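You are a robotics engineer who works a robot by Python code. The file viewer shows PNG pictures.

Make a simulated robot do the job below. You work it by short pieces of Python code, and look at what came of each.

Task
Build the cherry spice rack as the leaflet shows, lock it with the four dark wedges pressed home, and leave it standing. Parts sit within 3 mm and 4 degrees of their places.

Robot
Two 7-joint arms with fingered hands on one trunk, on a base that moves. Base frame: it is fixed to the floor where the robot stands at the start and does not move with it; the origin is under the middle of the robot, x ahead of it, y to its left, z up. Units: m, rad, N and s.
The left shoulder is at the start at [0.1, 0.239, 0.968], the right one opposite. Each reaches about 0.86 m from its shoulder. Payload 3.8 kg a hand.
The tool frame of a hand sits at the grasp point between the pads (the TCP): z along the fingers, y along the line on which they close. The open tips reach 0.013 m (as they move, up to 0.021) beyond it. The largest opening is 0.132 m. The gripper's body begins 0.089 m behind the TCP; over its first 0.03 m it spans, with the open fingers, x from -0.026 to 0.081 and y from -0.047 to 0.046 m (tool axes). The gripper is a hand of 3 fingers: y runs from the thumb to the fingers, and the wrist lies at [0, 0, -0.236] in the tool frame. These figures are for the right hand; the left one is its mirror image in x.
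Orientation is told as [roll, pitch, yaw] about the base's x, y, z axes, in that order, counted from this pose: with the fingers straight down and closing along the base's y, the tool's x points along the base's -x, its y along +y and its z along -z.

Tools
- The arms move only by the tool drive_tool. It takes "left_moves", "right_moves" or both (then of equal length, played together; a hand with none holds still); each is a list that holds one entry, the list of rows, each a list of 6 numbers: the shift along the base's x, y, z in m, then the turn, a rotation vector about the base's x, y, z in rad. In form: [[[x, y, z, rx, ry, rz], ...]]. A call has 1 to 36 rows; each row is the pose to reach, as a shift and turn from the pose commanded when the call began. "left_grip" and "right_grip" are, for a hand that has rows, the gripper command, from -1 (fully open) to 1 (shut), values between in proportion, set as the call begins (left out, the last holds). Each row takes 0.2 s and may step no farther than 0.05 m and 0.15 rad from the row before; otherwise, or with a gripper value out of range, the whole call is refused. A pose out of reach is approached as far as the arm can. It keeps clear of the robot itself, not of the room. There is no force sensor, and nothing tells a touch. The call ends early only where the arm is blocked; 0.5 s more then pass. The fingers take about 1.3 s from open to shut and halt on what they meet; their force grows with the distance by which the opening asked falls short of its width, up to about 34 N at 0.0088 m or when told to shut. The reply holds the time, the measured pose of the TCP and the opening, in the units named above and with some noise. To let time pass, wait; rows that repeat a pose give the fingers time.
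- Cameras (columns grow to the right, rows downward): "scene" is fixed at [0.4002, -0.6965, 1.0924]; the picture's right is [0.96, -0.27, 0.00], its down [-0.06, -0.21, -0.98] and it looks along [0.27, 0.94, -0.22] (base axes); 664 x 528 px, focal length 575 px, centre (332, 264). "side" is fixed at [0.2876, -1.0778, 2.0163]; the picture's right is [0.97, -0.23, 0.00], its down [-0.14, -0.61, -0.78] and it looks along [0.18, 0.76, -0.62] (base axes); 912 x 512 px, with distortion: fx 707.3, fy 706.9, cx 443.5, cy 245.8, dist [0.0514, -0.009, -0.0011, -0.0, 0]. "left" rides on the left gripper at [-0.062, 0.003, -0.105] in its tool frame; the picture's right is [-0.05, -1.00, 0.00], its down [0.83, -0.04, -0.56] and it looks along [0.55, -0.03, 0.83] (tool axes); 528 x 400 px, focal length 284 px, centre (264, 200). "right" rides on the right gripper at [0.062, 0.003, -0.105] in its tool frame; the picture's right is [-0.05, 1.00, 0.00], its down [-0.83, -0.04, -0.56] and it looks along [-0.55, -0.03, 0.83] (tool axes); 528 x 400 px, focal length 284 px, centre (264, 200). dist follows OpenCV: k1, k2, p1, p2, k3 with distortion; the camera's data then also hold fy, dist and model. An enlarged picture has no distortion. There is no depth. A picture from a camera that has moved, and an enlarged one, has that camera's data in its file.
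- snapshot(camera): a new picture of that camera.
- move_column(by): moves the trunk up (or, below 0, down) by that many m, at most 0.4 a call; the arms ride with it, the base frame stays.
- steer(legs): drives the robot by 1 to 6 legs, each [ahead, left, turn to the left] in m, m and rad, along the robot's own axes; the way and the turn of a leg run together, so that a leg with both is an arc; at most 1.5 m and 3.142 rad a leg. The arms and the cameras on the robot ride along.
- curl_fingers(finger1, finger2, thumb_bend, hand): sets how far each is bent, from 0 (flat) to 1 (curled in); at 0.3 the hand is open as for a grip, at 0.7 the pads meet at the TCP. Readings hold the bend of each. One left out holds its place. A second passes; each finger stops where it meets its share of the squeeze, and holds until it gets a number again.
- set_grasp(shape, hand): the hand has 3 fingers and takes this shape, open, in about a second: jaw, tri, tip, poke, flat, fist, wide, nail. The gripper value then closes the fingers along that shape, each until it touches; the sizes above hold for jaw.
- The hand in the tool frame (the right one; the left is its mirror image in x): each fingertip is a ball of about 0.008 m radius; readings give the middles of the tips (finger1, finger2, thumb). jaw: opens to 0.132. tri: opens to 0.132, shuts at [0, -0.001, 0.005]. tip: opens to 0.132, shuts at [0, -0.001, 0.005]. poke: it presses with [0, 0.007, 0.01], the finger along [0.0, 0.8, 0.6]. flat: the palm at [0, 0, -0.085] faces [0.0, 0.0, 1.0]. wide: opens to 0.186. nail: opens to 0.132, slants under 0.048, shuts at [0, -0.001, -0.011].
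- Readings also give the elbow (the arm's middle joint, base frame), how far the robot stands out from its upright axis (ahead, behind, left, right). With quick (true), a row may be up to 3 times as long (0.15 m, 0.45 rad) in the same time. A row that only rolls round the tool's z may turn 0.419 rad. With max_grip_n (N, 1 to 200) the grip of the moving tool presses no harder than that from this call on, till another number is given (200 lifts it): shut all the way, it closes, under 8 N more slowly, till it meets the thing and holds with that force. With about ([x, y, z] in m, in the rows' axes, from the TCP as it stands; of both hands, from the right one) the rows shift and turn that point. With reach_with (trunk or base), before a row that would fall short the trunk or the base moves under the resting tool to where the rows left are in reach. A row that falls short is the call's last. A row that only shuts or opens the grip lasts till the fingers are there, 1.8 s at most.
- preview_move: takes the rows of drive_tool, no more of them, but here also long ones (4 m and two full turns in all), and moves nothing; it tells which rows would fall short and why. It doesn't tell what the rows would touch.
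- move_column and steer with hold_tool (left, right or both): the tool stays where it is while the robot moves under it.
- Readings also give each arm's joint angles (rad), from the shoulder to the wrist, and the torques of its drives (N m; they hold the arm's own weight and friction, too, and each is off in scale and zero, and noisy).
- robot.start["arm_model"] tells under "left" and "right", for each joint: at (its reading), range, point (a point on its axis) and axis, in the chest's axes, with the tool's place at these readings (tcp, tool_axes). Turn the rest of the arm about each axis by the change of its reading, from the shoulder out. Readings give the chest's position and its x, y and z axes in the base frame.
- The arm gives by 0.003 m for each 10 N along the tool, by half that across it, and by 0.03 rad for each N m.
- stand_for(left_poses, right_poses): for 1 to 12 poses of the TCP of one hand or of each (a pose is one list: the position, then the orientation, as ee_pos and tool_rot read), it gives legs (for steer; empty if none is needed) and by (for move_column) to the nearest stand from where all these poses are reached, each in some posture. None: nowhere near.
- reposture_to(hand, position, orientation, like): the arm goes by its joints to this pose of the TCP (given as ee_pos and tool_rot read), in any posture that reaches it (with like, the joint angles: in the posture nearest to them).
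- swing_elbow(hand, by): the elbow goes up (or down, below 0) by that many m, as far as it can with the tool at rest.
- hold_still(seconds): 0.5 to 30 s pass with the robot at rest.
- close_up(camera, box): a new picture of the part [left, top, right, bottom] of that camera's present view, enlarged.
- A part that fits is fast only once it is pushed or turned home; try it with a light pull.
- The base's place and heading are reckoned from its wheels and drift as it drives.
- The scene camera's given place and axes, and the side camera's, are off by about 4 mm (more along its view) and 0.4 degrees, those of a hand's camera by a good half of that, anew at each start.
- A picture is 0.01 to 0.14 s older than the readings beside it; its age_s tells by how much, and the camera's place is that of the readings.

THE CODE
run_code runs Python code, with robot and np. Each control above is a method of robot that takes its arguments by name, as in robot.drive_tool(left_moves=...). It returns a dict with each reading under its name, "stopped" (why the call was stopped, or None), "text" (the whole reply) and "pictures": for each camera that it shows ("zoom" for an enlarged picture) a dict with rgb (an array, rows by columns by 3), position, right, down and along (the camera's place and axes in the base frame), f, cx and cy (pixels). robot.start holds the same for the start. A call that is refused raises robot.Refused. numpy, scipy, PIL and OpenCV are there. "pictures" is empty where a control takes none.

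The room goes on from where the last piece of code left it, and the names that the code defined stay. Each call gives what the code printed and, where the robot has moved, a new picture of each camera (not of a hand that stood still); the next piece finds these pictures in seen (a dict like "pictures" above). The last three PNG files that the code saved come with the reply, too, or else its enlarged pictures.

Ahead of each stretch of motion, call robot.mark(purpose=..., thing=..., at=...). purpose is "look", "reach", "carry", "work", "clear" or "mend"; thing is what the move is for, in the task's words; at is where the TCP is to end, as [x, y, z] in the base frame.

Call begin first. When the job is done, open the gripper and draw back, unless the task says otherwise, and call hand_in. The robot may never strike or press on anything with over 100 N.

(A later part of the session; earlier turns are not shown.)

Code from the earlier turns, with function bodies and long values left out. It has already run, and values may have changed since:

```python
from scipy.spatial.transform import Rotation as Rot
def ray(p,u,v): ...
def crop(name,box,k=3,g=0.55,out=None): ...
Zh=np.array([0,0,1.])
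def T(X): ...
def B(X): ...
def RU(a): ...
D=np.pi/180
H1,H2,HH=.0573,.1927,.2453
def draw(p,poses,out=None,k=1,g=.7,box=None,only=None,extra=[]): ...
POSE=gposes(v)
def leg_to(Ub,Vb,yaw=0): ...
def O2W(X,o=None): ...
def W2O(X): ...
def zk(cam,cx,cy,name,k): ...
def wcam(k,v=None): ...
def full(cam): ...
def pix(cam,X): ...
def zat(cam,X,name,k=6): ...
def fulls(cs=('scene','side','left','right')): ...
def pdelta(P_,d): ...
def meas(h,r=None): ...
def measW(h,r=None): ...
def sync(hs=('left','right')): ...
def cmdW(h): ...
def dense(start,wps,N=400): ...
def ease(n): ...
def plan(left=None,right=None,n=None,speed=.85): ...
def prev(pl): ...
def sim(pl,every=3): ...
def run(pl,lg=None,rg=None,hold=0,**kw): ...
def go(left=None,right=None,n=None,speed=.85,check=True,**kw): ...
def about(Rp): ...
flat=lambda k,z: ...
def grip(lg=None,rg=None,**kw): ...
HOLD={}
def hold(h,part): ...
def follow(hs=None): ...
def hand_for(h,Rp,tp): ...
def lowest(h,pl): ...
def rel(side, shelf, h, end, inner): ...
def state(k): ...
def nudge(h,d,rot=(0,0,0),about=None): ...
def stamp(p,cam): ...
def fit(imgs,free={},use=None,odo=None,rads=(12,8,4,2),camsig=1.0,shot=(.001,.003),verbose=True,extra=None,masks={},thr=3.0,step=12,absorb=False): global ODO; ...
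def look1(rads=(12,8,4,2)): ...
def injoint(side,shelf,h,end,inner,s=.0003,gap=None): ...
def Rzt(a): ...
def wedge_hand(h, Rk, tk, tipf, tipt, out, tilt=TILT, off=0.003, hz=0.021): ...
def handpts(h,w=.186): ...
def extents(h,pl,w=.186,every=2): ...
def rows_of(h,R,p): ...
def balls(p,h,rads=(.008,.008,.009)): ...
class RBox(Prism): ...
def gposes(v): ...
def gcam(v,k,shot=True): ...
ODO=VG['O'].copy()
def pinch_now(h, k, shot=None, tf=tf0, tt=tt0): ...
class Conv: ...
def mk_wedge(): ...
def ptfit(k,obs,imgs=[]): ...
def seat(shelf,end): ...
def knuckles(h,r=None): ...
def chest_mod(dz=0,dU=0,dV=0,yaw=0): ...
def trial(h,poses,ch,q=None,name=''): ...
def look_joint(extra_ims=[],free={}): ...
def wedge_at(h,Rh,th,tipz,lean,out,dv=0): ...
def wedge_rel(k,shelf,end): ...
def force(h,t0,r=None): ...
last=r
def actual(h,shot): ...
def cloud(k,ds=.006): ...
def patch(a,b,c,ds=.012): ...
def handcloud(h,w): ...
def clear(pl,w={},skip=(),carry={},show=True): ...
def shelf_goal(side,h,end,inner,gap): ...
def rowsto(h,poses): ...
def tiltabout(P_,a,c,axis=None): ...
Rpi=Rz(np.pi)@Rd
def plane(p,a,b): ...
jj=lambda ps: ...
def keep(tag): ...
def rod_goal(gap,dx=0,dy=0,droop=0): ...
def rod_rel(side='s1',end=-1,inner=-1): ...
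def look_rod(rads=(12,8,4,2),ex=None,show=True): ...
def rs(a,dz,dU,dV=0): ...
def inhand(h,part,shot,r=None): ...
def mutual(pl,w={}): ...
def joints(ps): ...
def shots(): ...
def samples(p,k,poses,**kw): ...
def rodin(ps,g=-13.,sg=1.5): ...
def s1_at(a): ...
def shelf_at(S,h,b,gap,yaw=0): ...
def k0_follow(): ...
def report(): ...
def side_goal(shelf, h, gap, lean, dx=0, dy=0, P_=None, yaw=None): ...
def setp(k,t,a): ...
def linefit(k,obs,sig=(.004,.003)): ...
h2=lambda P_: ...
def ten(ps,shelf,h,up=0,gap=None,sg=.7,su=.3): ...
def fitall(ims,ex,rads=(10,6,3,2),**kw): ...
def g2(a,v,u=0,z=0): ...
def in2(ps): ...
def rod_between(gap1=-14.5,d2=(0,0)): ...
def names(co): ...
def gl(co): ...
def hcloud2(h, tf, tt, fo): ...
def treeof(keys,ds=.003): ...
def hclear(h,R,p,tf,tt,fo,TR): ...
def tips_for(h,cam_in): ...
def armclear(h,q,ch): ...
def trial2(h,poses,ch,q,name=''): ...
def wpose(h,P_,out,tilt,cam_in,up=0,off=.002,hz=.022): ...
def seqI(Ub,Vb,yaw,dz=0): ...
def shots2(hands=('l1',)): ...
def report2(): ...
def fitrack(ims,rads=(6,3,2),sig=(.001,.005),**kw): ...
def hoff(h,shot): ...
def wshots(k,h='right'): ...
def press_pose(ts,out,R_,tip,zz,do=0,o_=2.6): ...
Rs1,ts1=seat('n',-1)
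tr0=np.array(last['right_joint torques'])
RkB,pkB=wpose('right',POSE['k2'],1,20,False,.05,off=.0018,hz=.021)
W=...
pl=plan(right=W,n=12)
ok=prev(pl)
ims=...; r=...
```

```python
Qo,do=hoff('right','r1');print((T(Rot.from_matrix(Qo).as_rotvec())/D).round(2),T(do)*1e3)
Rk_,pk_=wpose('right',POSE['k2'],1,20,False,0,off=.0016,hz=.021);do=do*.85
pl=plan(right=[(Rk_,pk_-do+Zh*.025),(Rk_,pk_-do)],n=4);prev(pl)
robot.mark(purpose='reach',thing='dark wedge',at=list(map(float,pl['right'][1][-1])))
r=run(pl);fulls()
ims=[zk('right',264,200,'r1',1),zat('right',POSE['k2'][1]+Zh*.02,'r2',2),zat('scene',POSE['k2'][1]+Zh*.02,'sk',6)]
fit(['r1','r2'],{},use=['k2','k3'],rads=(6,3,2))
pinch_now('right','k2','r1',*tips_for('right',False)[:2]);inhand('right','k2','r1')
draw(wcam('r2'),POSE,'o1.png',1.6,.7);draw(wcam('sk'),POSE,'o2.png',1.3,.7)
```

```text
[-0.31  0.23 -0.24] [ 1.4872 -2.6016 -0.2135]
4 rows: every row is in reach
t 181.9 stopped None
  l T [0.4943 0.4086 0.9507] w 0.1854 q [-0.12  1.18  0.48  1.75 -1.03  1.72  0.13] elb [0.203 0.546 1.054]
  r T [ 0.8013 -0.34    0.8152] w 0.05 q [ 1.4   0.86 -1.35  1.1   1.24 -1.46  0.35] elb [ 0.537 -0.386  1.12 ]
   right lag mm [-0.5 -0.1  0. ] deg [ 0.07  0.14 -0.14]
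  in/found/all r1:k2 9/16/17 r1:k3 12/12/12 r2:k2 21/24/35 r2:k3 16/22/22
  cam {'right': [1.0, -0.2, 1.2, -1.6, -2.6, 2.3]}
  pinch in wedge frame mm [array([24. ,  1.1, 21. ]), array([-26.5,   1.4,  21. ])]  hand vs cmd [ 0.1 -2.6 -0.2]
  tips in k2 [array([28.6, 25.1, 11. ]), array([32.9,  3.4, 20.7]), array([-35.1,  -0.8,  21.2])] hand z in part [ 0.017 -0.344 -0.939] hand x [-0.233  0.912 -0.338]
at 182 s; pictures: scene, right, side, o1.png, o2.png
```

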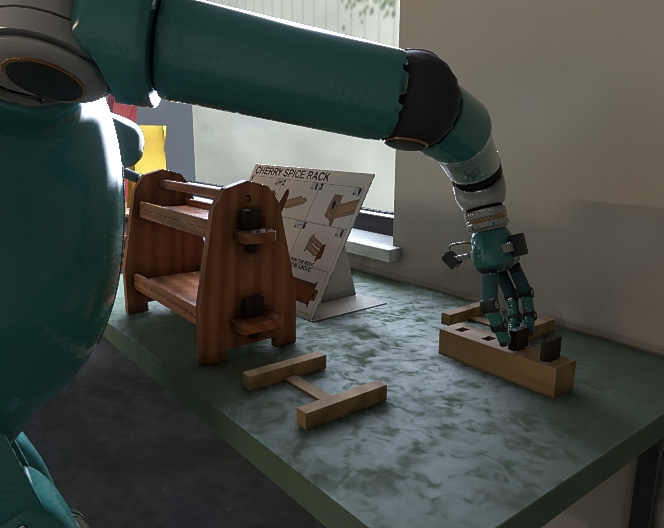

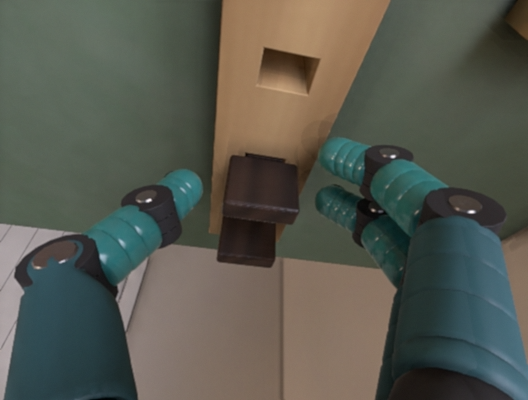

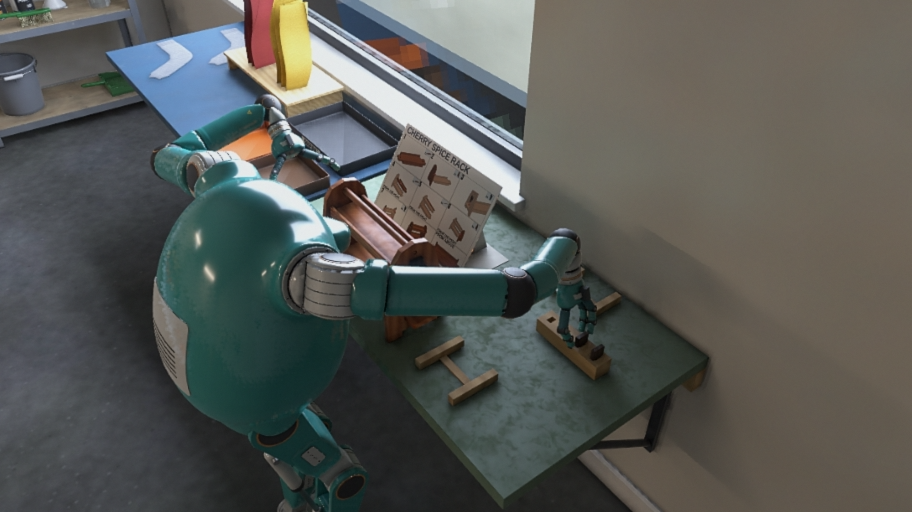

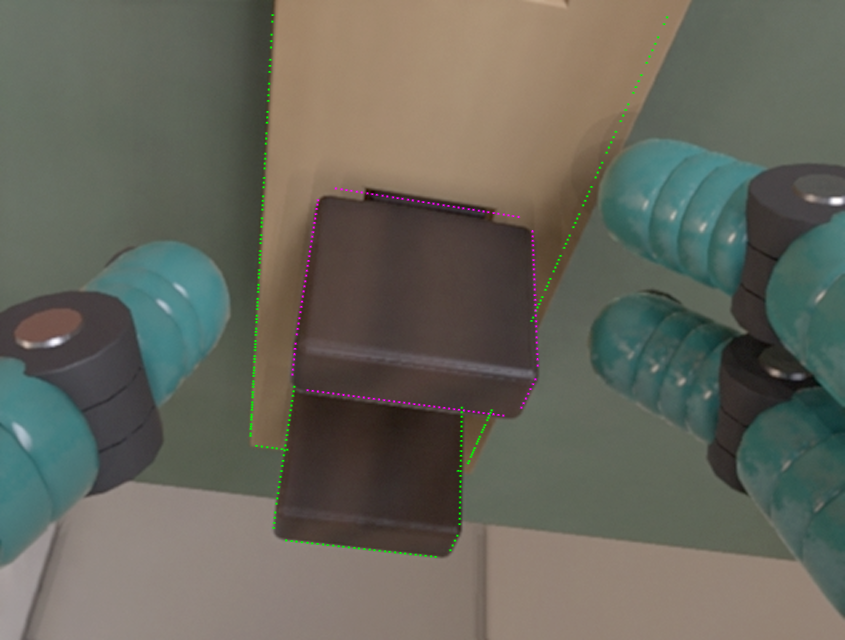

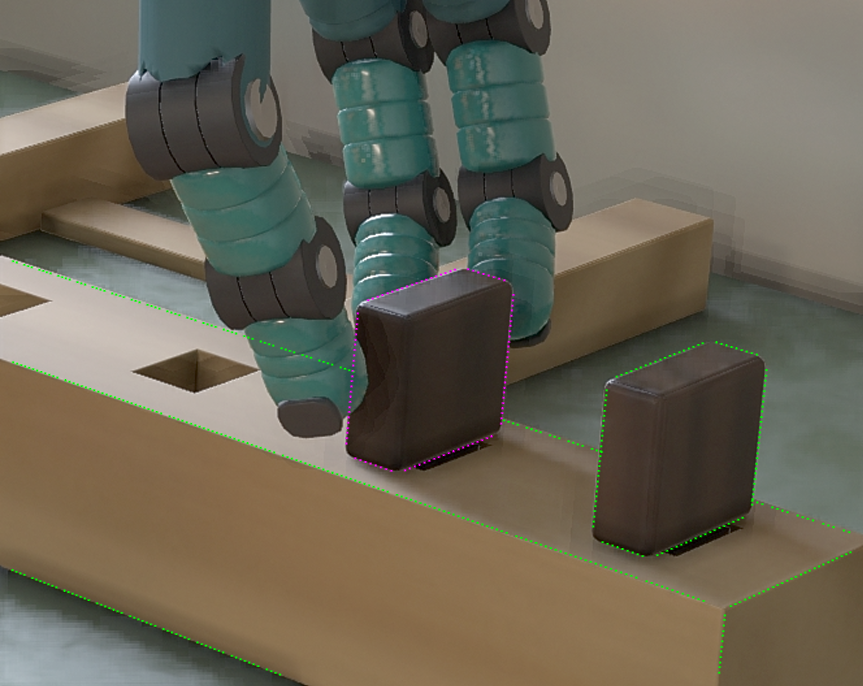

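```python
r=grip(rg=.76);fulls()
ims=[zk('right',264,200,'r1',1),zat('right',POSE['k2'][1]+Zh*.02,'r2',2),zat('scene',POSE['k2'][1]+Zh*.02,'sk',6)]
POSE['k2']=(POSE['k2'][0],POSE['k2'][1]+B([.001,0,.0007]))
fit(['r1','r2','sk'],{'k2':(.0015,.04)},use=['k2','k3'],rads=(7,4,2));state('k2')
inhand('right','k2','r1')
draw(wcam('r2'),POSE,'o1.png',1.6,.7);draw(wcam('sk'),POSE,'o2.png',1.3,.7)
```

```text
t 183.2 stopped None
  l T [0.4939 0.4087 0.9507] w 0.1854 q [-0.12  1.18  0.47  1.75 -1.03  1.72  0.13] elb [0.203 0.546 1.054]
  r T [ 0.7987 -0.3418  0.8174] w 0.0238 q [ 1.4   0.86 -1.35  1.1   1.24 -1.46  0.35] elb [ 0.537 -0.386  1.12 ]
   right [[0.0118, 0.0026, -0.0013], [-0.012, 0.026, 0.0062], [-0.0002, -0.0162, 0.0021]] [0.74, 0.59, 0.63]
  k2 moved [-0.71 -0.53  0.89] [ 0.81  1.64 -0.68] sd [0.2 0.3 0.1] [0.7  0.48 0.75]
  in/found/all r1:k2 7/11/17 r1:k3 12/12/12 r2:k2 12/16/35 r2:k3 18/21/22 sk:k2 16/20/33 sk:k3 32/32/35
  cam {'right': [0.2, 1.5, 1.0, -2.0, 0.1, 0.3], 'scene': [0.1, -0.0, -0.1, 0.0, 0.1, -0.0]}
   k2 [ 0.799  -0.358   0.7935] [ 1.39  1.6  -0.37]
  tips in k2 [array([-5.4, 20.6, 19.4]), array([23.4,  2.1, 19.9]), array([-20.6,   4. ,  21.3])] hand z in part [ 0.048 -0.357 -0.933] hand x [-0.24   0.902 -0.358]
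at 183 s; pictures: scene, right, side, o1.png, o2.png
```

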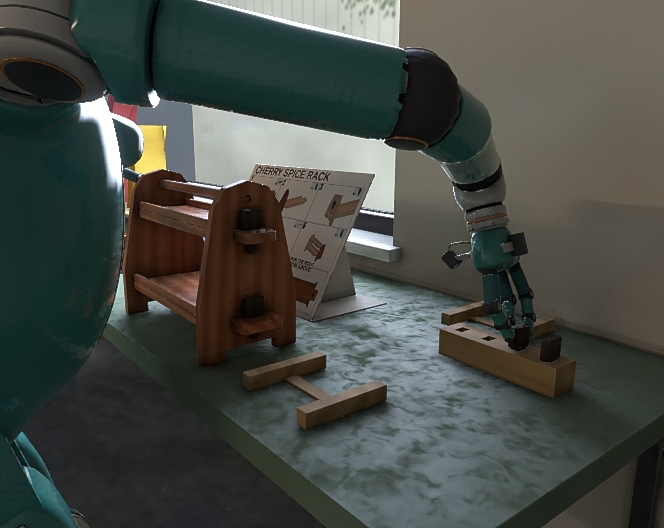

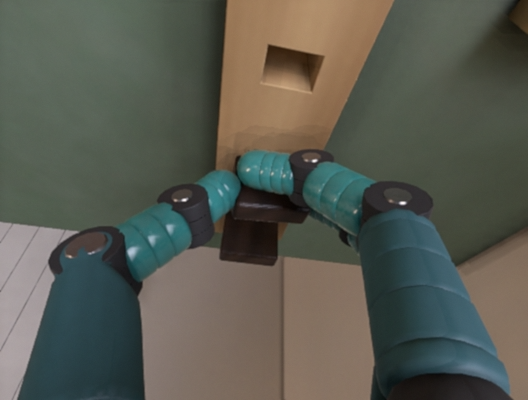

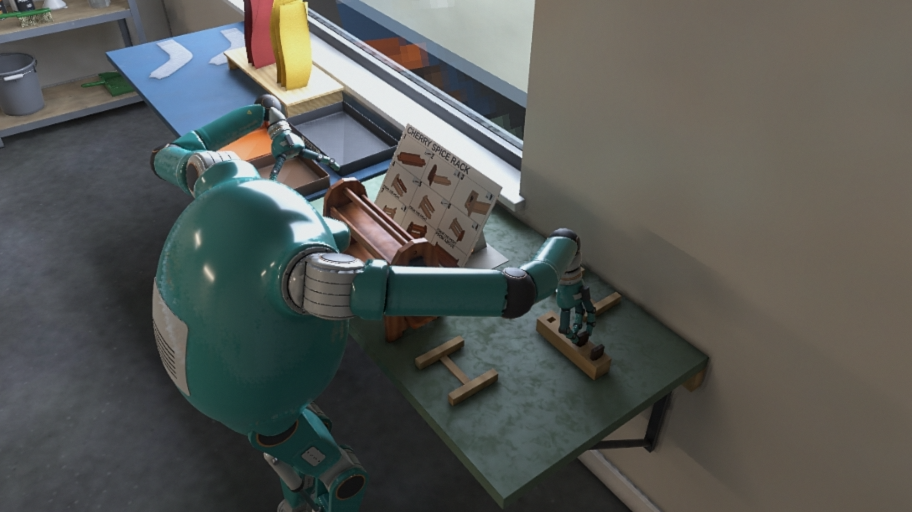

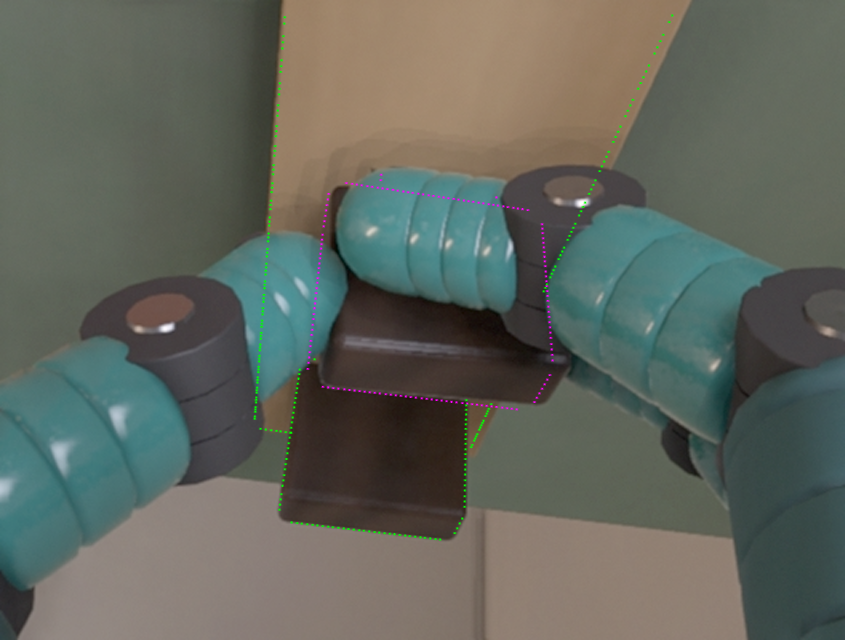

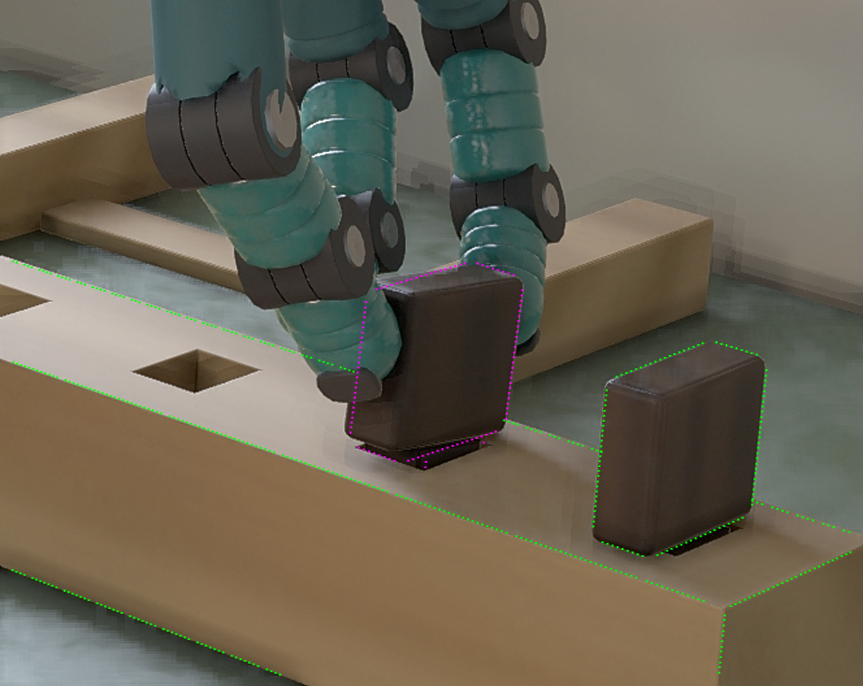

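```python
s_=1/1.3;s2_=1/1.6
obs=[('sk',[-.0165,-.006,.0005],[.0165,-.006,.0005],np.array([(398,450),(497,432)])*s_),
     ('sk',[-.0165,-.006,.0005],[-.0165,.006,.0005],np.array([(352,437),(390,450)])*s_),
     ('sk',[.0161,-.0056,0],[.0161,-.0056,.03],np.array([(507,420),(523,290)])*s_),
     ('sk',[-.0161,.0056,0],[-.0161,.0056,.03],np.array([(346,428),(348,408)])*s_),
     ('sk',[-.0165,.005,.0298],[.0165,.005,.0298],np.array([(390,274),(460,266)])*s_),
     ('r2',[-.0165,-.0057,.0295],[.0165,-.0057,.0295],np.array([(335,388),(535,404)])*s2_),
     ('r2',[-.0165,-.006,.029],[-.0165,.006,.029],np.array([(321,376),(326,352)])*s2_),
     ('r2',[.0165,-.006,.029],[.0165,.006,.029],np.array([(551,397),(569,368)])*s2_),
     ('r2',[-.0165,.005,0],[-.0165,.005,.03],np.array([(330,200),(329,230)])*s2_)]
POSE['k2']=linefit('k2',obs,sig=(.005,.15));state('k2');inhand('right','k2','r1')
draw(wcam('r2'),POSE,'o1.png',1.6,.6);draw(wcam('sk'),POSE,'o2.png',1.3,.6)
```

```text
linefit [-0.21  0.3   0.63] [-3.32  4.24 -2.61] [-0.4 -0.5 -0.2 -0.6  0.2  0.6  0.1 -0.  -0.5  0.6 -0.6 -0.6 -0.2 -0.7  1.1  1.1  0.4  0.8]
   k2 [ 0.7988 -0.3577  0.7941] [-1.91  5.79 -3.07]
  tips in k2 [array([-7.5, 18.9, 19.4]), array([22.1,  1.7, 21. ]), array([-21.9,   1.6,  19.3])] hand z in part [ 0.132 -0.299 -0.945] hand x [-0.259  0.91  -0.324]
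at 183 s; pictures: o1.png, o2.png
```

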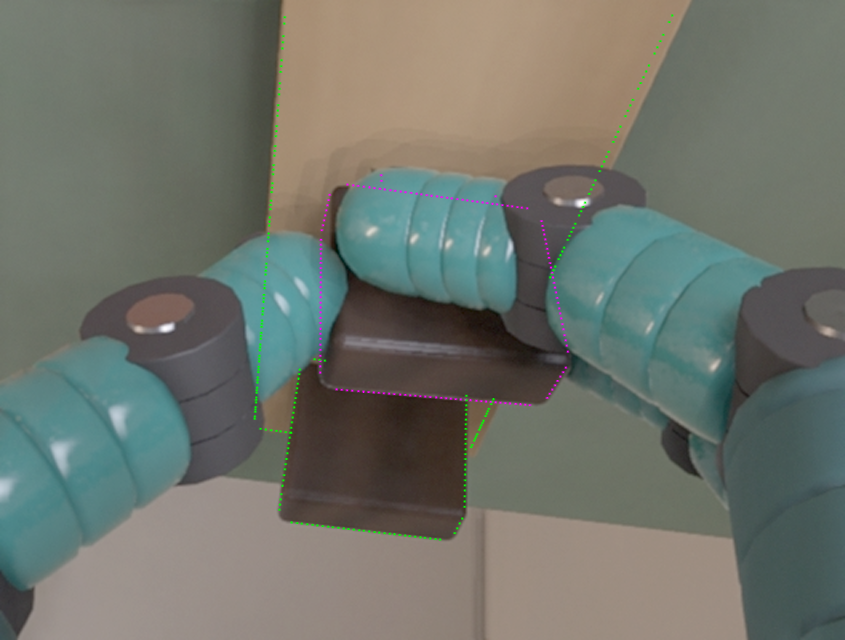

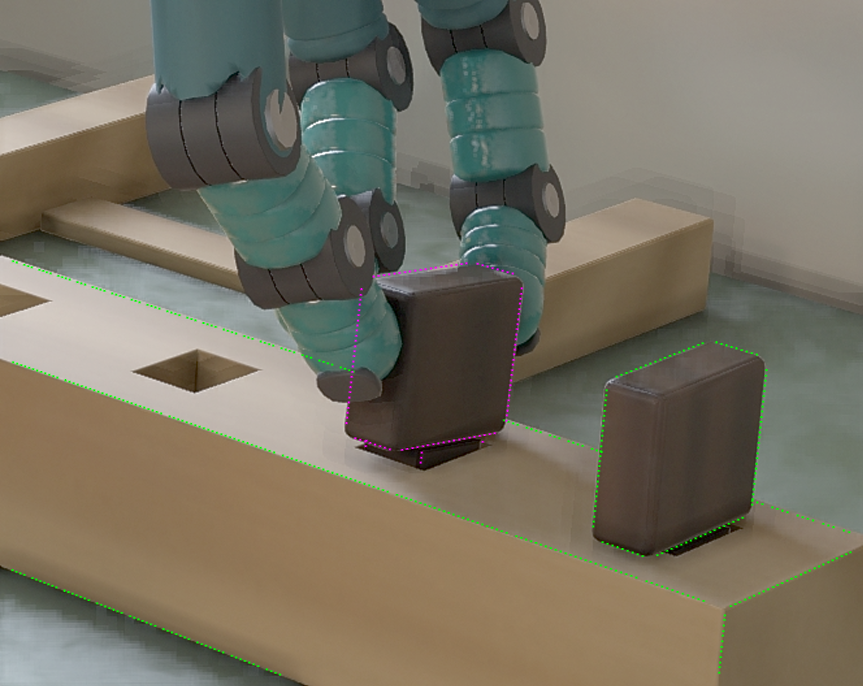

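```python
Ra,ta=actual('right','r1');Rp_,tp_=POSE['k2'];HOLD['right']=('k2',Ra.T@Rp_,Ra.T@(tp_-ta))
Rc,pc=cmdW('right')
W=[(Rc,pc+B([-.002,0,.012])),(Rc,pc+B([-.003,0,.05])),(Rc,B([.76,-.31,.97])),(RU(5*D)@Rc,B([.66,-.22,1.10]))]
pl=plan(right=W,n=11);ok=prev(pl);clear(pl,{'right':.03});print(T(pl['right'][1]).round(3)[:4])
if ok:
    robot.mark(purpose='carry',thing='dark wedge, to the upper left tenon',at=list(map(float,W2O(seat('n',1)[1]+Zh*.07))))
    r=run(pl);print(r['right_fingertips']);follow();fulls()
    ims=wshots('k2')
    draw(wcam('r2'),POSE,'o1.png',1.6,.6);draw(wcam('sk'),POSE,'o2.png',1.3,.6);draw(wcam('dk'),POSE,'o3.png',1.2,.6)
```

```text
11 rows: every row is in reach
   r hand 16bl 43 78 114 149 181 194 188 186 187 188
   r arm 218 218 223 234 249 264 281 288 295 301 304
   r k2 4bl 7bl 45 79 112 145 178 209 205 190 184
   end q [ 2.03  1.14 -1.44  1.79  1.82 -1.8   0.81] elb [ 0.5  -0.41  1.31] err 0.0000
[[ 0.8   -0.34   0.829]
 [ 0.799 -0.34   0.857]
 [ 0.794 -0.335  0.895]
 [ 0.783 -0.323  0.93 ]]
t 185.9 stopped None
  l T [0.4945 0.4085 0.9509] w 0.1854 q [-0.12  1.18  0.48  1.75 -1.02  1.72  0.13] elb [0.203 0.546 1.054]
  r T [ 0.6638 -0.2165  1.1001] w 0.0239 q [ 2.    1.14 -1.4   1.79  1.82 -1.82  0.82] elb [ 0.499 -0.411  1.306]
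   right lag mm [-0.2 -1.7  0.2] deg [-0.01  0.12 -0.15]
[[0.012, 0.0113, 0.0027], [-0.012, 0.0244, 0.0062], [0.0, -0.0193, 0.0039]]
at 186 s; pictures: scene, right, side, o1.png, o2.png, o3.png
```

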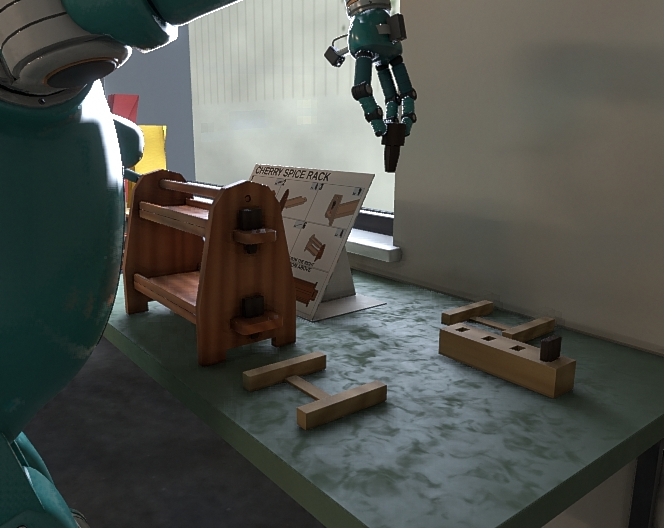

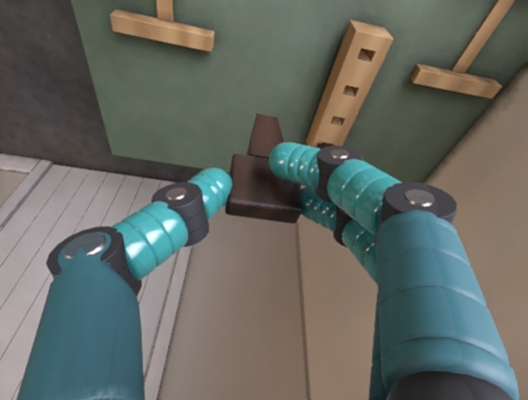

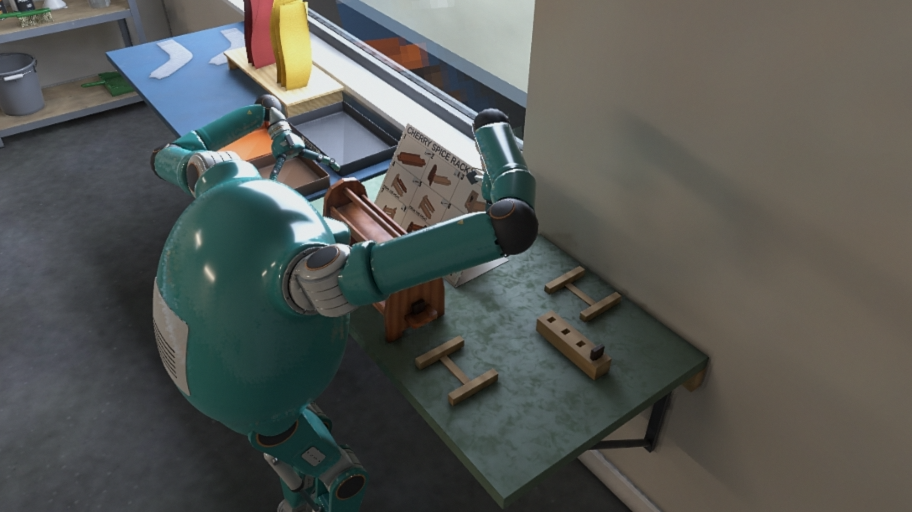

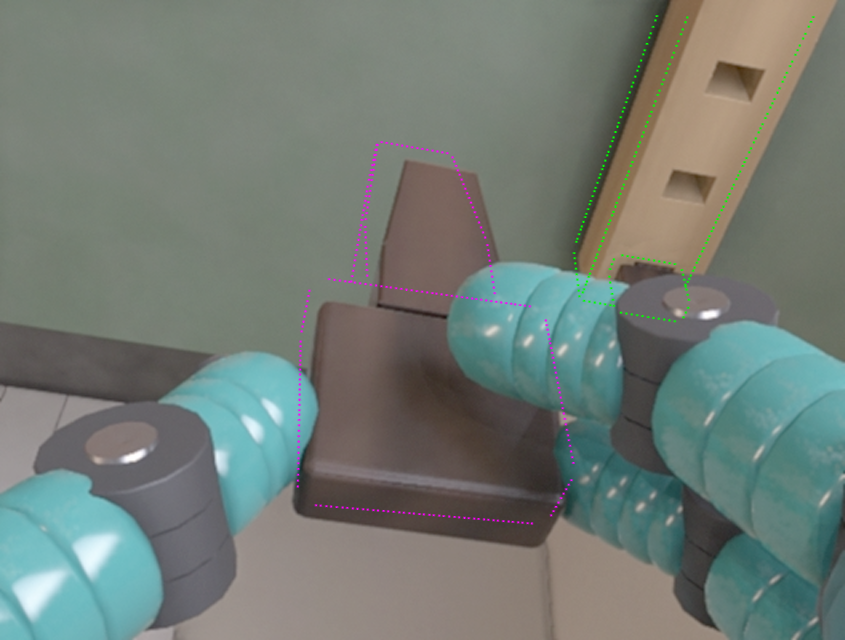

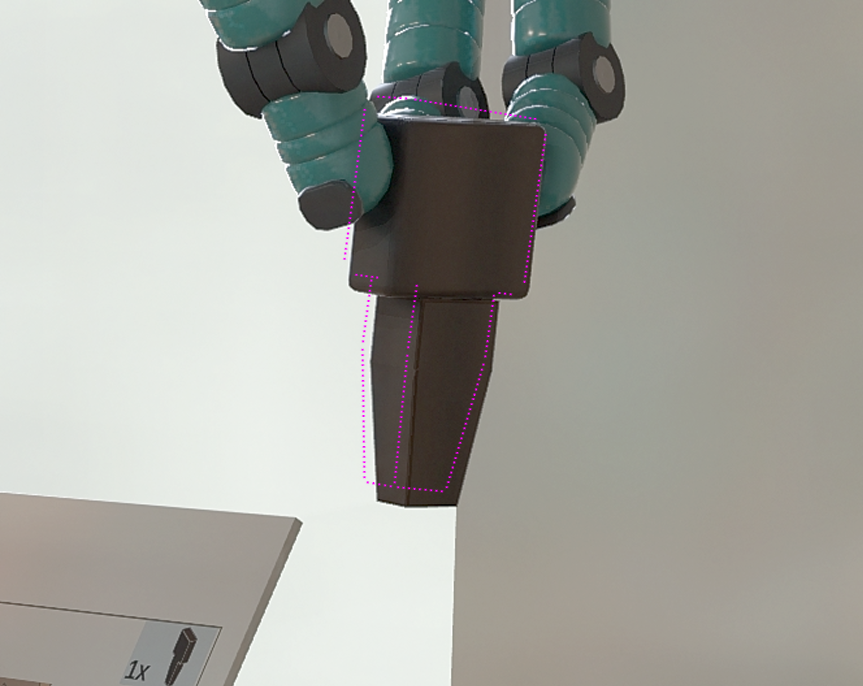

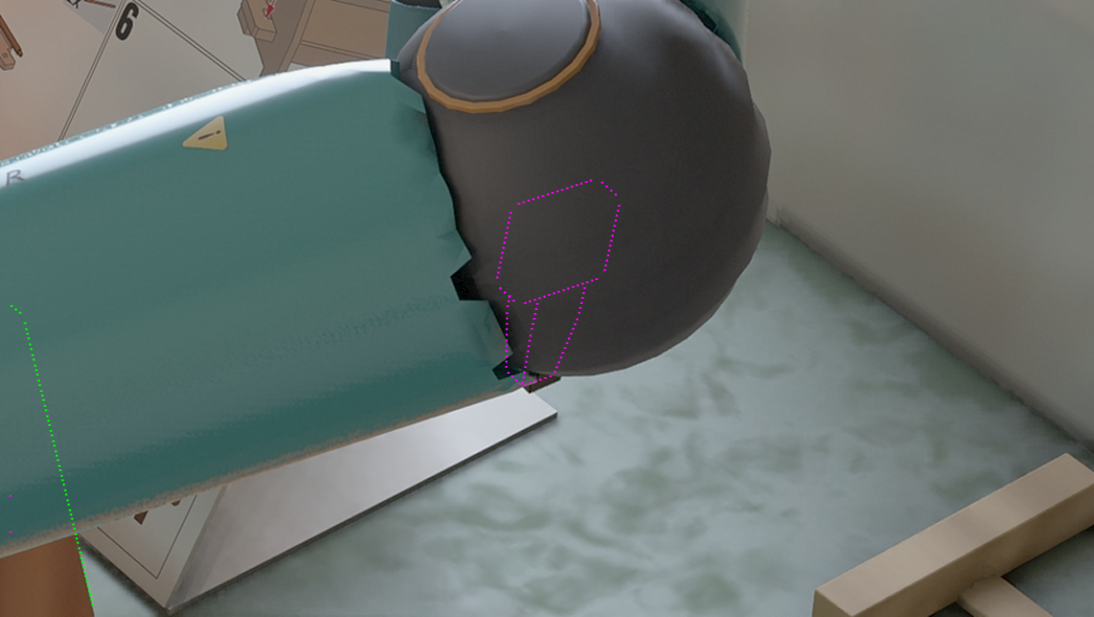

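```python
fit(['r1'],{},use=['blk'],rads=(8,4,2),shot=(.0015,.004))
ptfit('k2',[('r2',[-.006,.004,-.035],np.array([405,161])/1.6),('r2',[.006,.004,-.035],np.array([477,174])/1.6),('r2',[-.009,.006,-.0117],np.array([384,242])/1.6),
  ('r2',[-.0161,-.0056,.0296],np.array([297,513])/1.6),('r2',[.0161,-.0056,.0296],np.array([540,545])/1.6),
  ('sk',[-.006,-.004,-.035],np.array([407,506])/1.3),('sk',[.006,-.004,-.035],np.array([457,505])/1.3),('sk',[-.006,.004,-.035],np.array([377,501])/1.3),('sk',[.0161,-.0056,.0296],np.array([544,125])/1.3),('sk',[.0161,-.0056,.0004],np.array([527,297])/1.3)])
fit(['r1','r2','sk'],{'k2':(.002,.03)},use=['k2','blk'],rads=(3,2,1.5),shot=(.0015,.004),thr=2.);state('k2');inhand('right','k2','r1')
Ra,ta=actual('right','r1');Rp_,tp_=POSE['k2'];INH=(Ra.T@Rp_,Ra.T@(tp_-ta));HOLD['right']=('k2',)+INH
Qo,do=hoff('right','r1');print((T(Rot.from_matrix(Qo).as_rotvec())/D).round(2),T(do)*1e3)
draw(wcam('r2'),POSE,'o1.png',1.6,.6);draw(wcam('sk'),POSE,'o2.png',1.3,.6)
bx=T(O2W(np.r_[last['robot x, y, heading'][:2],0]));print(bx,last['robot x, y, heading'],ODO)
Rs2,ts2=seat('n',1);Wg=wedge_at('right',Rs2,ts2,10,4,1,dv=6)
for Ub,Vb,yaw in[(.21,.11,10),(.21,.13,10),(.21,.12,14)]:
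    ch=chest_mod(0,Ub-bx[0],Vb-bx[1],yaw*D);print(Ub,Vb,yaw)
    q=trial2('right',[(Wg[0],B([.56,.25,1.115])),(Wg[0],B([.54,.33,1.085])),Wg,wedge_at('right',Rs2,ts2,-21,4,1)],ch,np.array(last['right_joint angles']),'UL')
    q=trial2('right',[(RU(-18*D)@Rpi,B([.58,-.1,1.11])),wpose('right',POSE['k3'],1,36,False,.1),wpose('right',POSE['k3'],1,36,False)],ch,q,'k3')
```

```text
in/found/all r1:blk 27/34/37
  cam {'right': [-0.9, -0.8, 0.4, 1.6, -2.7, -2.2]}
  ptfit [ 0.1 -1.1 -2.2] [ 0.9 -4.5  1.5] rms 1.43
  k2 moved [ 0.17  0.22 -0.07] [ 0.3   0.23 -1.31] sd [0.6 0.7 0.6] [0.21 0.18 0.38]
  in/found/all r1:k2 19/19/23 r1:blk 25/34/37 r2:k2 38/41/54 r2:blk 24/26/39 sk:k2 54/63/76
  cam {'right': [-0.6, -1.6, 1.1, 1.1, -2.5, -1.1], 'scene': [0.0, -0.1, -0.1, 0.1, -0.0, -0.0]}
   k2 [ 0.6644 -0.2269  1.0749] [ 4.5   1.46 -2.48]
  tips in k2 [array([ 3.7, 20.9, 16.5]), array([23.1,  1.6, 20.6]), array([-22.3,   1.1,  20.5])] hand z in part [ 0.057 -0.324 -0.944] hand x [-0.273  0.905 -0.327]
[-0.08  0.11 -0.16] [ 1.344  -0.9096 -1.0453]
[0.2097 0.     0.0001] [0.1947, 0.0816, 0.41] [-0.0023  0.0018 -0.0117  0.0001]
0.21 0.11 10
   UL r [ 2.38  0.25 -1.58  1.24  2.16 -1.84  1.28] elb [0.53 0.05 1.35] d 0.54 worst 0.0000 lim 0.17 clear end 219 min 216
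   UL r [ 2.35 -0.08 -1.55  0.81  2.1  -1.9   1.2 ] elb [0.48 0.13 1.3 ] d 0.59 worst 0.0000 lim 0.10 clear end 211 min 211
   UL r [ 2.24  0.02 -1.58  1.12  2.04 -1.75  1.36] elb [0.52 0.1  1.29] d 0.56 worst 0.0000 lim 0.25 clear end 186 min 186
   UL r [ 2.18  0.02 -1.6   1.16  2.   -1.71  1.39] elb [0.53 0.1  1.27] d 0.55 worst 0.0000 lim 0.30 clear end 159 min 159
   k3 r [ 2.27  1.42 -1.63  2.21  2.03 -1.79  1.35] elb [ 0.5  -0.31  1.35] d 0.33 worst 0.0000 lim 0.22 clear end 232 min 159
   k3 r [ 1.59  1.38 -1.77  1.33  1.29 -1.41  0.3 ] elb [ 0.53 -0.33  1.22] d 0.53 worst 0.0000 lim 0.60 clear end 208 min 208
   k3 r [ 1.3   1.24 -1.57  1.18  1.16 -1.32  0.35] elb [ 0.54 -0.32  1.15] d 0.55 worst 0.0000 lim 0.69 clear end 187 min 187
0.21 0.13 10
   UL r [ 2.38  0.32 -1.58  1.34  2.17 -1.81  1.31] elb [0.53 0.05 1.36] d 0.52 worst 0.0000 lim 0.19 clear end 218 min 209
   UL r [ 2.35  0.02 -1.55  0.98  2.12 -1.86  1.26] elb [0.5  0.13 1.32] d 0.58 worst 0.0000 lim 0.14 clear end 213 min 213
   UL r [ 2.24  0.09 -1.59  1.24  2.05 -1.72  1.4 ] elb [0.53 0.1  1.3 ] d 0.54 worst 0.0000 lim 0.28 clear end 189 min 189
   UL r [ 2.18  0.09 -1.61  1.28  2.01 -1.68  1.43] elb [0.54 0.1  1.28] d 0.53 worst 0.0000 lim 0.33 clear end 161 min 161
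   k3 r [ 2.26  1.49 -1.64  2.22  2.01 -1.8   1.31] elb [ 0.48 -0.31  1.34] d 0.33 worst 0.0000 lim 0.20 clear end 228 min 161
   k3 r [ 1.57  1.39 -1.75  1.29  1.29 -1.38  0.26] elb [ 0.53 -0.32  1.22] d 0.53 worst 0.0000 lim 0.62 clear end 200 min 200
   k3 r [ 1.27  1.25 -1.55  1.15  1.16 -1.29  0.3 ] elb [ 0.54 -0.31  1.15] d 0.55 worst 0.0000 lim 0.71 clear end 176 min 176
0.21 0.12 14
   UL r [ 2.36  0.36 -1.59  1.37  2.18 -1.81  1.35] elb [0.55 0.05 1.36] d 0.52 worst 0.0000 lim 0.19 clear end 210 min 200
   UL r [ 2.33  0.06 -1.57  1.    2.13 -1.86  1.3 ] elb [0.51 0.13 1.32] d 0.57 worst 0.0000 lim 0.14 clear end 205 min 205
   UL r [ 2.22  0.14 -1.6   1.26  2.06 -1.72  1.44] elb [0.54 0.11 1.3 ] d 0.54 worst 0.0000 lim 0.28 clear end 189 min 189
   UL r [ 2.16  0.14 -1.62  1.3   2.02 -1.68  1.47] elb [0.55 0.1  1.28] d 0.53 worst 0.0000 lim 0.33 clear end 161 min 161
   k3 r [ 2.27  1.55 -1.63  2.27  2.03 -1.83  1.37] elb [ 0.5  -0.31  1.34] d 0.32 worst 0.0000 lim 0.18 clear end 217 min 161
   k3 r [ 1.54  1.5  -1.74  1.38  1.28 -1.39  0.31] elb [ 0.53 -0.33  1.23] d 0.52 worst 0.0000 lim 0.62 clear end 196 min 196
   k3 r [ 1.23  1.36 -1.55  1.25  1.17 -1.29  0.36] elb [ 0.55 -0.32  1.16] d 0.54 worst 0.0000 lim 0.72 clear end 177 min 177
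at 186 s; pictures: o1.png, o2.png
```

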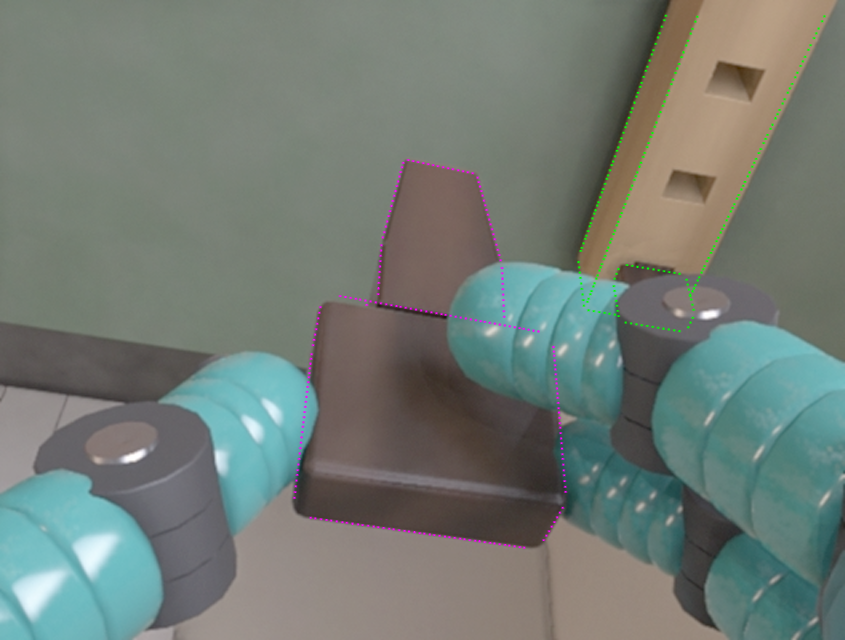

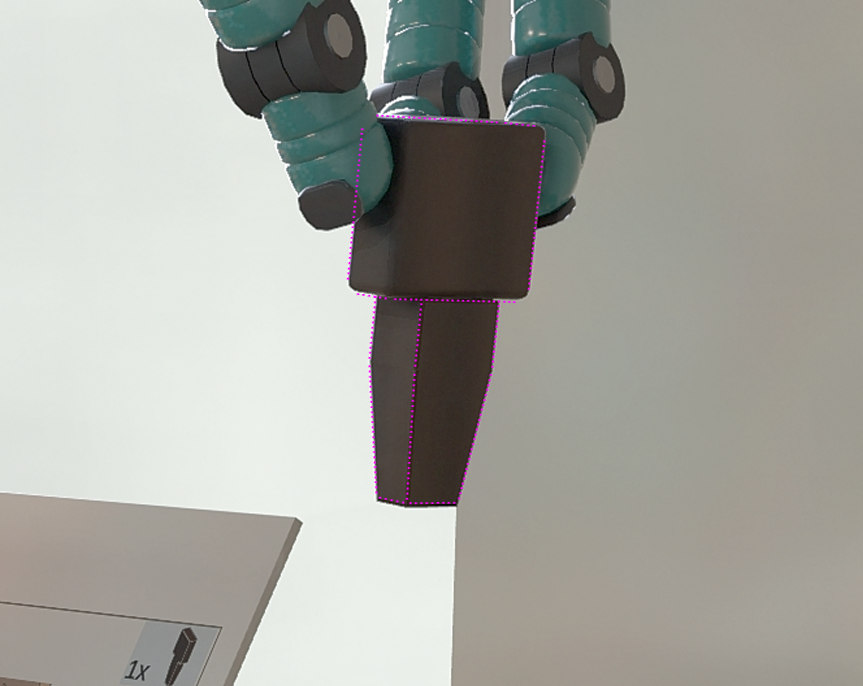

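```python
for Ub,Vb,yaw in[(.21,.19,14),(.21,.22,14),(.21,.22,20),(.21,.25,18)]:
    ch=chest_mod(0,Ub-bx[0],Vb-bx[1],yaw*D);print(Ub,Vb,yaw)
    q=trial2('right',[(Wg[0],B([.56,.25,1.115])),(Wg[0],B([.54,.33,1.085])),Wg,wedge_at('right',Rs2,ts2,-21,4,1)],ch,np.array(last['right_joint angles']),'UL')
    Rk3=wpose('right',POSE['k3'],1,36,False)[0]
    q=trial2('right',[(RU(-5*D)@Rpi,B([.6,.1,1.1])),(RU(-10*D)@Rpi,B([.68,-.15,1.06])),wpose('right',POSE['k3'],1,36,False,.06),wpose('right',POSE['k3'],1,36,False)],ch,q,'k3')
    q=trial2('right',[(RU(20*D)@Rk3,B([.68,-.15,1.08])),(RU(22*D)@Rk3,B([.58,.2,1.11])),(RU(14*D)@Rk3,B([.55,.37,1.06])),(RU(-4*D)@Rk3,B([.54,.35,.9])),wpose('right',seat('w',1),1,40,False,.04),wpose('right',seat('w',1),1,40,False,.0)],ch,q,'LL')
```

```text
0.21 0.19 14
   UL r [ 2.36  0.58 -1.6   1.67  2.18 -1.76  1.42] elb [0.56 0.05 1.38] d 0.46 worst 0.0000 lim 0.25 clear end 211 min 187
   UL r [ 2.33  0.32 -1.58  1.41  2.16 -1.77  1.43] elb [0.55 0.13 1.35] d 0.51 worst 0.0000 lim 0.24 clear end 210 min 210
   UL r [ 2.22  0.36 -1.62  1.61  2.07 -1.64  1.54] elb [0.57 0.12 1.32] d 0.47 worst 0.0000 lim 0.36 clear end 194 min 194
   UL r [ 2.16  0.35 -1.64  1.64  2.01 -1.6   1.57] elb [0.58 0.11 1.3 ] d 0.47 worst 0.0000 lim 0.40 clear end 166 min 166
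   k3 r [ 2.17  1.28 -1.5   2.11  2.06 -1.6   1.5 ] elb [ 0.56 -0.17  1.34] d 0.36 worst 0.0000 lim 0.40 clear end 201 min 166
   k3 r [ 1.9   1.8  -1.54  1.96  1.77 -1.69  0.78] elb [ 0.46 -0.3   1.29] d 0.39 worst 0.0000 lim 0.32 clear end 203 min 200
   k3 r [ 1.32  1.49 -1.62  1.19  1.26 -1.24  0.16] elb [ 0.53 -0.27  1.2 ] d 0.55 worst 0.0000 lim 0.76 clear end 162 min 162
   k3 r [ 1.11  1.38 -1.44  1.08  1.18 -1.2   0.18] elb [ 0.53 -0.26  1.15] d 0.56 worst 0.0000 lim 0.81 clear end 143 min 143
   LL r [ 1.62  1.75 -1.16  1.98  1.71 -1.84  0.6 ] elb [ 0.47 -0.29  1.27] d 0.39 worst 0.0000 lim 0.16 clear end 196 min 143
   LL r [ 2.24  0.85 -1.5   1.88  2.1  -1.69  1.44] elb [ 0.59 -0.04  1.36] d 0.41 worst 0.0000 lim 0.31 clear end 202 min 192
   LL r [ 2.27  0.19 -1.57  1.2   2.11 -1.78  1.4 ] elb [0.54 0.16 1.32] d 0.54 worst 0.0000 lim 0.23 clear end 205 min 203
   LL r [ 1.99 -0.15 -1.8   0.91  2.   -1.85  1.35] elb [0.51 0.23 1.19] d 0.58 worst 0.0000 lim 0.16 clear end 88 min 88
   LL r [ 1.96  0.02 -1.83  1.24  1.97 -1.74  1.49] elb [0.56 0.19 1.2 ] d 0.54 worst 0.0000 lim 0.27 clear end 63 min 63
   LL r [ 1.86 -0.02 -1.85  1.17  1.9  -1.72  1.48] elb [0.55 0.19 1.16] d 0.55 worst 0.0000 lim 0.28 clear end 32 min 32
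0.21 0.22 14
   UL r [ 2.36  0.68 -1.61  1.78  2.18 -1.75  1.43] elb [0.57 0.05 1.38] d 0.44 worst 0.0000 lim 0.26 clear end 215 min 187
   UL r [ 2.33  0.41 -1.58  1.55  2.16 -1.74  1.47] elb [0.56 0.13 1.36] d 0.48 worst 0.0000 lim 0.27 clear end 214 min 214
   UL r [ 2.22  0.45 -1.63  1.73  2.06 -1.62  1.57] elb [0.58 0.12 1.33] d 0.45 worst 0.0000 lim 0.39 clear end 196 min 196
   UL r [ 2.16  0.44 -1.65  1.77  2.   -1.58  1.61] elb [0.59 0.12 1.31] d 0.44 worst 0.0000 lim 0.43 clear end 167 min 167
   k3 r [ 2.16  1.37 -1.51  2.16  2.06 -1.61  1.45] elb [ 0.54 -0.17  1.33] d 0.35 worst 0.0000 lim 0.36 clear end 202 min 167
   k3 r [ 1.86  1.86 -1.52  1.93  1.75 -1.69  0.69] elb [ 0.44 -0.28  1.28] d 0.40 worst 0.0000 lim 0.32 clear end 202 min 201
   k3 r [ 1.27  1.49 -1.59  1.1   1.28 -1.2   0.07] elb [ 0.52 -0.24  1.19] d 0.56 worst 0.0000 lim 0.81 clear end 151 min 151
   k3 r [ 1.08  1.38 -1.41  0.98  1.2  -1.15  0.09] elb [ 0.53 -0.23  1.14] d 0.57 worst 0.0000 lim 0.86 clear end 126 min 126
   LL r [ 1.53  1.82 -1.1   1.95  1.69 -1.82  0.51] elb [ 0.45 -0.27  1.27] d 0.40 worst 0.0000 lim 0.18 clear end 195 min 126
   LL r [ 2.21  0.95 -1.47  1.96  2.09 -1.71  1.44] elb [ 0.59 -0.04  1.35] d 0.40 worst 0.0000 lim 0.30 clear end 203 min 187
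   LL r [ 2.26  0.29 -1.58  1.37  2.12 -1.74  1.45] elb [0.56 0.17 1.33] d 0.52 worst 0.0000 lim 0.27 clear end 211 min 203
   LL r [ 2.01 -0.04 -1.81  1.12  2.02 -1.79  1.43] elb [0.54 0.23 1.21] d 0.56 worst 0.0000 lim 0.22 clear end 100 min 100
   LL r [ 1.97  0.11 -1.85  1.4   1.97 -1.69  1.55] elb [0.57 0.19 1.21] d 0.51 worst 0.0000 lim 0.31 clear end 70 min 70
   LL r [ 1.87  0.07 -1.87  1.33  1.9  -1.68  1.54] elb [0.57 0.2  1.18] d 0.52 worst 0.0000 lim 0.33 clear end 40 min 40
0.21 0.22 20
   UL r [ 2.35  0.79 -1.62  1.87  2.2  -1.74  1.51] elb [0.59 0.05 1.38] d 0.42 worst 0.0000 lim 0.27 clear end 203 min 179
   UL r [ 2.31  0.52 -1.6   1.65  2.18 -1.73  1.55] elb [0.58 0.14 1.36] d 0.46 worst 0.0000 lim 0.28 clear end 203 min 203
   UL r [ 2.2   0.55 -1.64  1.82  2.07 -1.6   1.65] elb [0.6  0.13 1.33] d 0.43 worst 0.0000 lim 0.40 clear end 197 min 197
   UL r [ 2.14  0.54 -1.67  1.86  2.01 -1.56  1.68] elb [0.61 0.13 1.31] d 0.42 worst 0.0000 lim 0.44 clear end 168 min 168
   k3 r [ 2.16  1.52 -1.51  2.24  2.07 -1.64  1.5 ] elb [ 0.56 -0.17  1.33] d 0.32 worst 0.0000 lim 0.27 clear end 190 min 168
   k3 r [ 1.76  2.04 -1.45  2.    1.76 -1.69  0.69] elb [ 0.44 -0.28  1.28] d 0.38 worst 0.0000 lim 0.32 clear end 190 min 188
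   k3 r [ 1.15  1.65 -1.56  1.2   1.32 -1.15  0.12] elb [ 0.53 -0.24  1.21] d 0.55 worst 0.0000 lim 0.86 clear end 147 min 147
   k3 r [ 0.94  1.53 -1.39  1.09  1.26 -1.09  0.15] elb [ 0.54 -0.23  1.16] d 0.56 worst 0.0000 lim 0.92 clear end 127 min 127
   LL r [ 1.26  2.02 -0.91  2.02  1.76 -1.74  0.49] elb [ 0.44 -0.27  1.3 ] d 0.38 worst 0.0000 lim 0.27 clear end 185 min 127
   LL r [ 2.12  1.06 -1.38  2.05  2.09 -1.77  1.55] elb [ 0.62 -0.04  1.34] d 0.37 worst 0.0000 lim 0.23 clear end 187 min 166
   LL r [ 2.24  0.41 -1.59  1.48  2.13 -1.73  1.53] elb [0.58 0.17 1.33] d 0.50 worst 0.0000 lim 0.28 clear end 200 min 189
   LL r [ 1.99  0.09 -1.82  1.25  2.04 -1.75  1.52] elb [0.57 0.24 1.22] d 0.54 worst 0.0000 lim 0.25 clear end 106 min 106
   LL r [ 1.94  0.23 -1.86  1.5   1.99 -1.66  1.63] elb [0.6  0.2  1.21] d 0.49 worst 0.0000 lim 0.34 clear end 75 min 75
   LL r [ 1.85  0.19 -1.87  1.44  1.91 -1.65  1.63] elb [0.59 0.21 1.18] d 0.51 worst 0.0000 lim 0.36 clear end 46 min 46
0.21 0.25 18
   UL r [ 2.36  0.84 -1.62  1.94  2.19 -1.74  1.49] elb [0.58 0.05 1.39] d 0.40 worst 0.0000 lim 0.27 clear end 214 min 185
   UL r [ 2.31  0.57 -1.6   1.74  2.17 -1.71  1.55] elb [0.58 0.14 1.36] d 0.45 worst 0.0000 lim 0.30 clear end 214 min 214
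   UL r [ 2.2   0.6  -1.65  1.91  2.06 -1.59  1.65] elb [0.6  0.13 1.33] d 0.41 worst 0.0000 lim 0.42 clear end 198 min 198
   UL r [ 2.14  0.59 -1.67  1.94  1.99 -1.55  1.68] elb [0.61 0.13 1.31] d 0.40 worst 0.0000 lim 0.46 clear end 169 min 169
   k3 r [ 2.15  1.57 -1.51  2.25  2.06 -1.65  1.42] elb [ 0.53 -0.17  1.32] d 0.32 worst 0.0000 lim 0.27 clear end 195 min 169
   k3 r [ 1.74  2.03 -1.45  1.94  1.75 -1.68  0.59] elb [ 0.42 -0.25  1.28] d 0.40 worst 0.0000 lim 0.33 clear end 195 min 193
   k3 r [ 1.15  1.59 -1.54  1.06  1.34 -1.12  0.01] elb [ 0.53 -0.21  1.19] d 0.57 worst 0.0000 lim 0.89 clear end 138 min 138
   k3 r [ 0.95  1.46 -1.37  0.94  1.28 -1.07  0.02] elb [ 0.54 -0.21  1.15] d 0.58 worst 0.0000 lim 0.91 clear end 112 min 112
   LL r [ 1.25  2.02 -0.92  1.96  1.74 -1.72  0.4 ] elb [ 0.43 -0.25  1.29] d 0.39 worst 0.0000 lim 0.28 clear end 192 min 112
   LL r [ 2.1   1.11 -1.35  2.09  2.08 -1.79  1.51] elb [ 0.6  -0.04  1.33] d 0.36 worst 0.0000 lim 0.22 clear end 193 min 169
   LL r [ 2.24  0.46 -1.59  1.58  2.13 -1.71  1.54] elb [0.58 0.17 1.34] d 0.48 worst 0.0000 lim 0.30 clear end 212 min 195
   LL r [ 2.    0.14 -1.83  1.38  2.03 -1.72  1.55] elb [0.57 0.25 1.22] d 0.52 worst 0.0000 lim 0.29 clear end 113 min 113
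   LL r [ 1.95  0.27 -1.87  1.6   1.97 -1.64  1.65] elb [0.6  0.21 1.22] d 0.47 worst 0.0000 lim 0.37 clear end 79 min 79
   LL r [ 1.86  0.23 -1.89  1.54  1.89 -1.62  1.65] elb [0.6  0.21 1.19] d 0.49 worst 0.0000 lim 0.39 clear end 50 min 50
at 186 s; pictures: none, as the robot has not moved
```

```python
p_=wcam(zk('scene',332,264,'sf',1))
o_,d_=ray(p_,124,190)
for Vq in(-.05,0,.05):
    s__=(Vq-T(o_)[1])/T(d_)[1];print(T(o_+d_*s__))
o_,d_=ray(p_,143,135);s__=(0-T(o_)[1])/T(d_)[1];print('nose',T(o_+d_*s__))
lg_=leg_to(.205,.23,18*D);print(lg_)
```

```text
[ 0.358  -0.05    1.0182]
[0.3749 0.     1.0133]
[0.3918 0.05   1.0083]
nose [ 0.4066 -0.      1.0871]
[0.0316198178663727, 0.2287840898398995, 0.31287937418079464]
at 186 s; pictures: 1204_zoom.png
```

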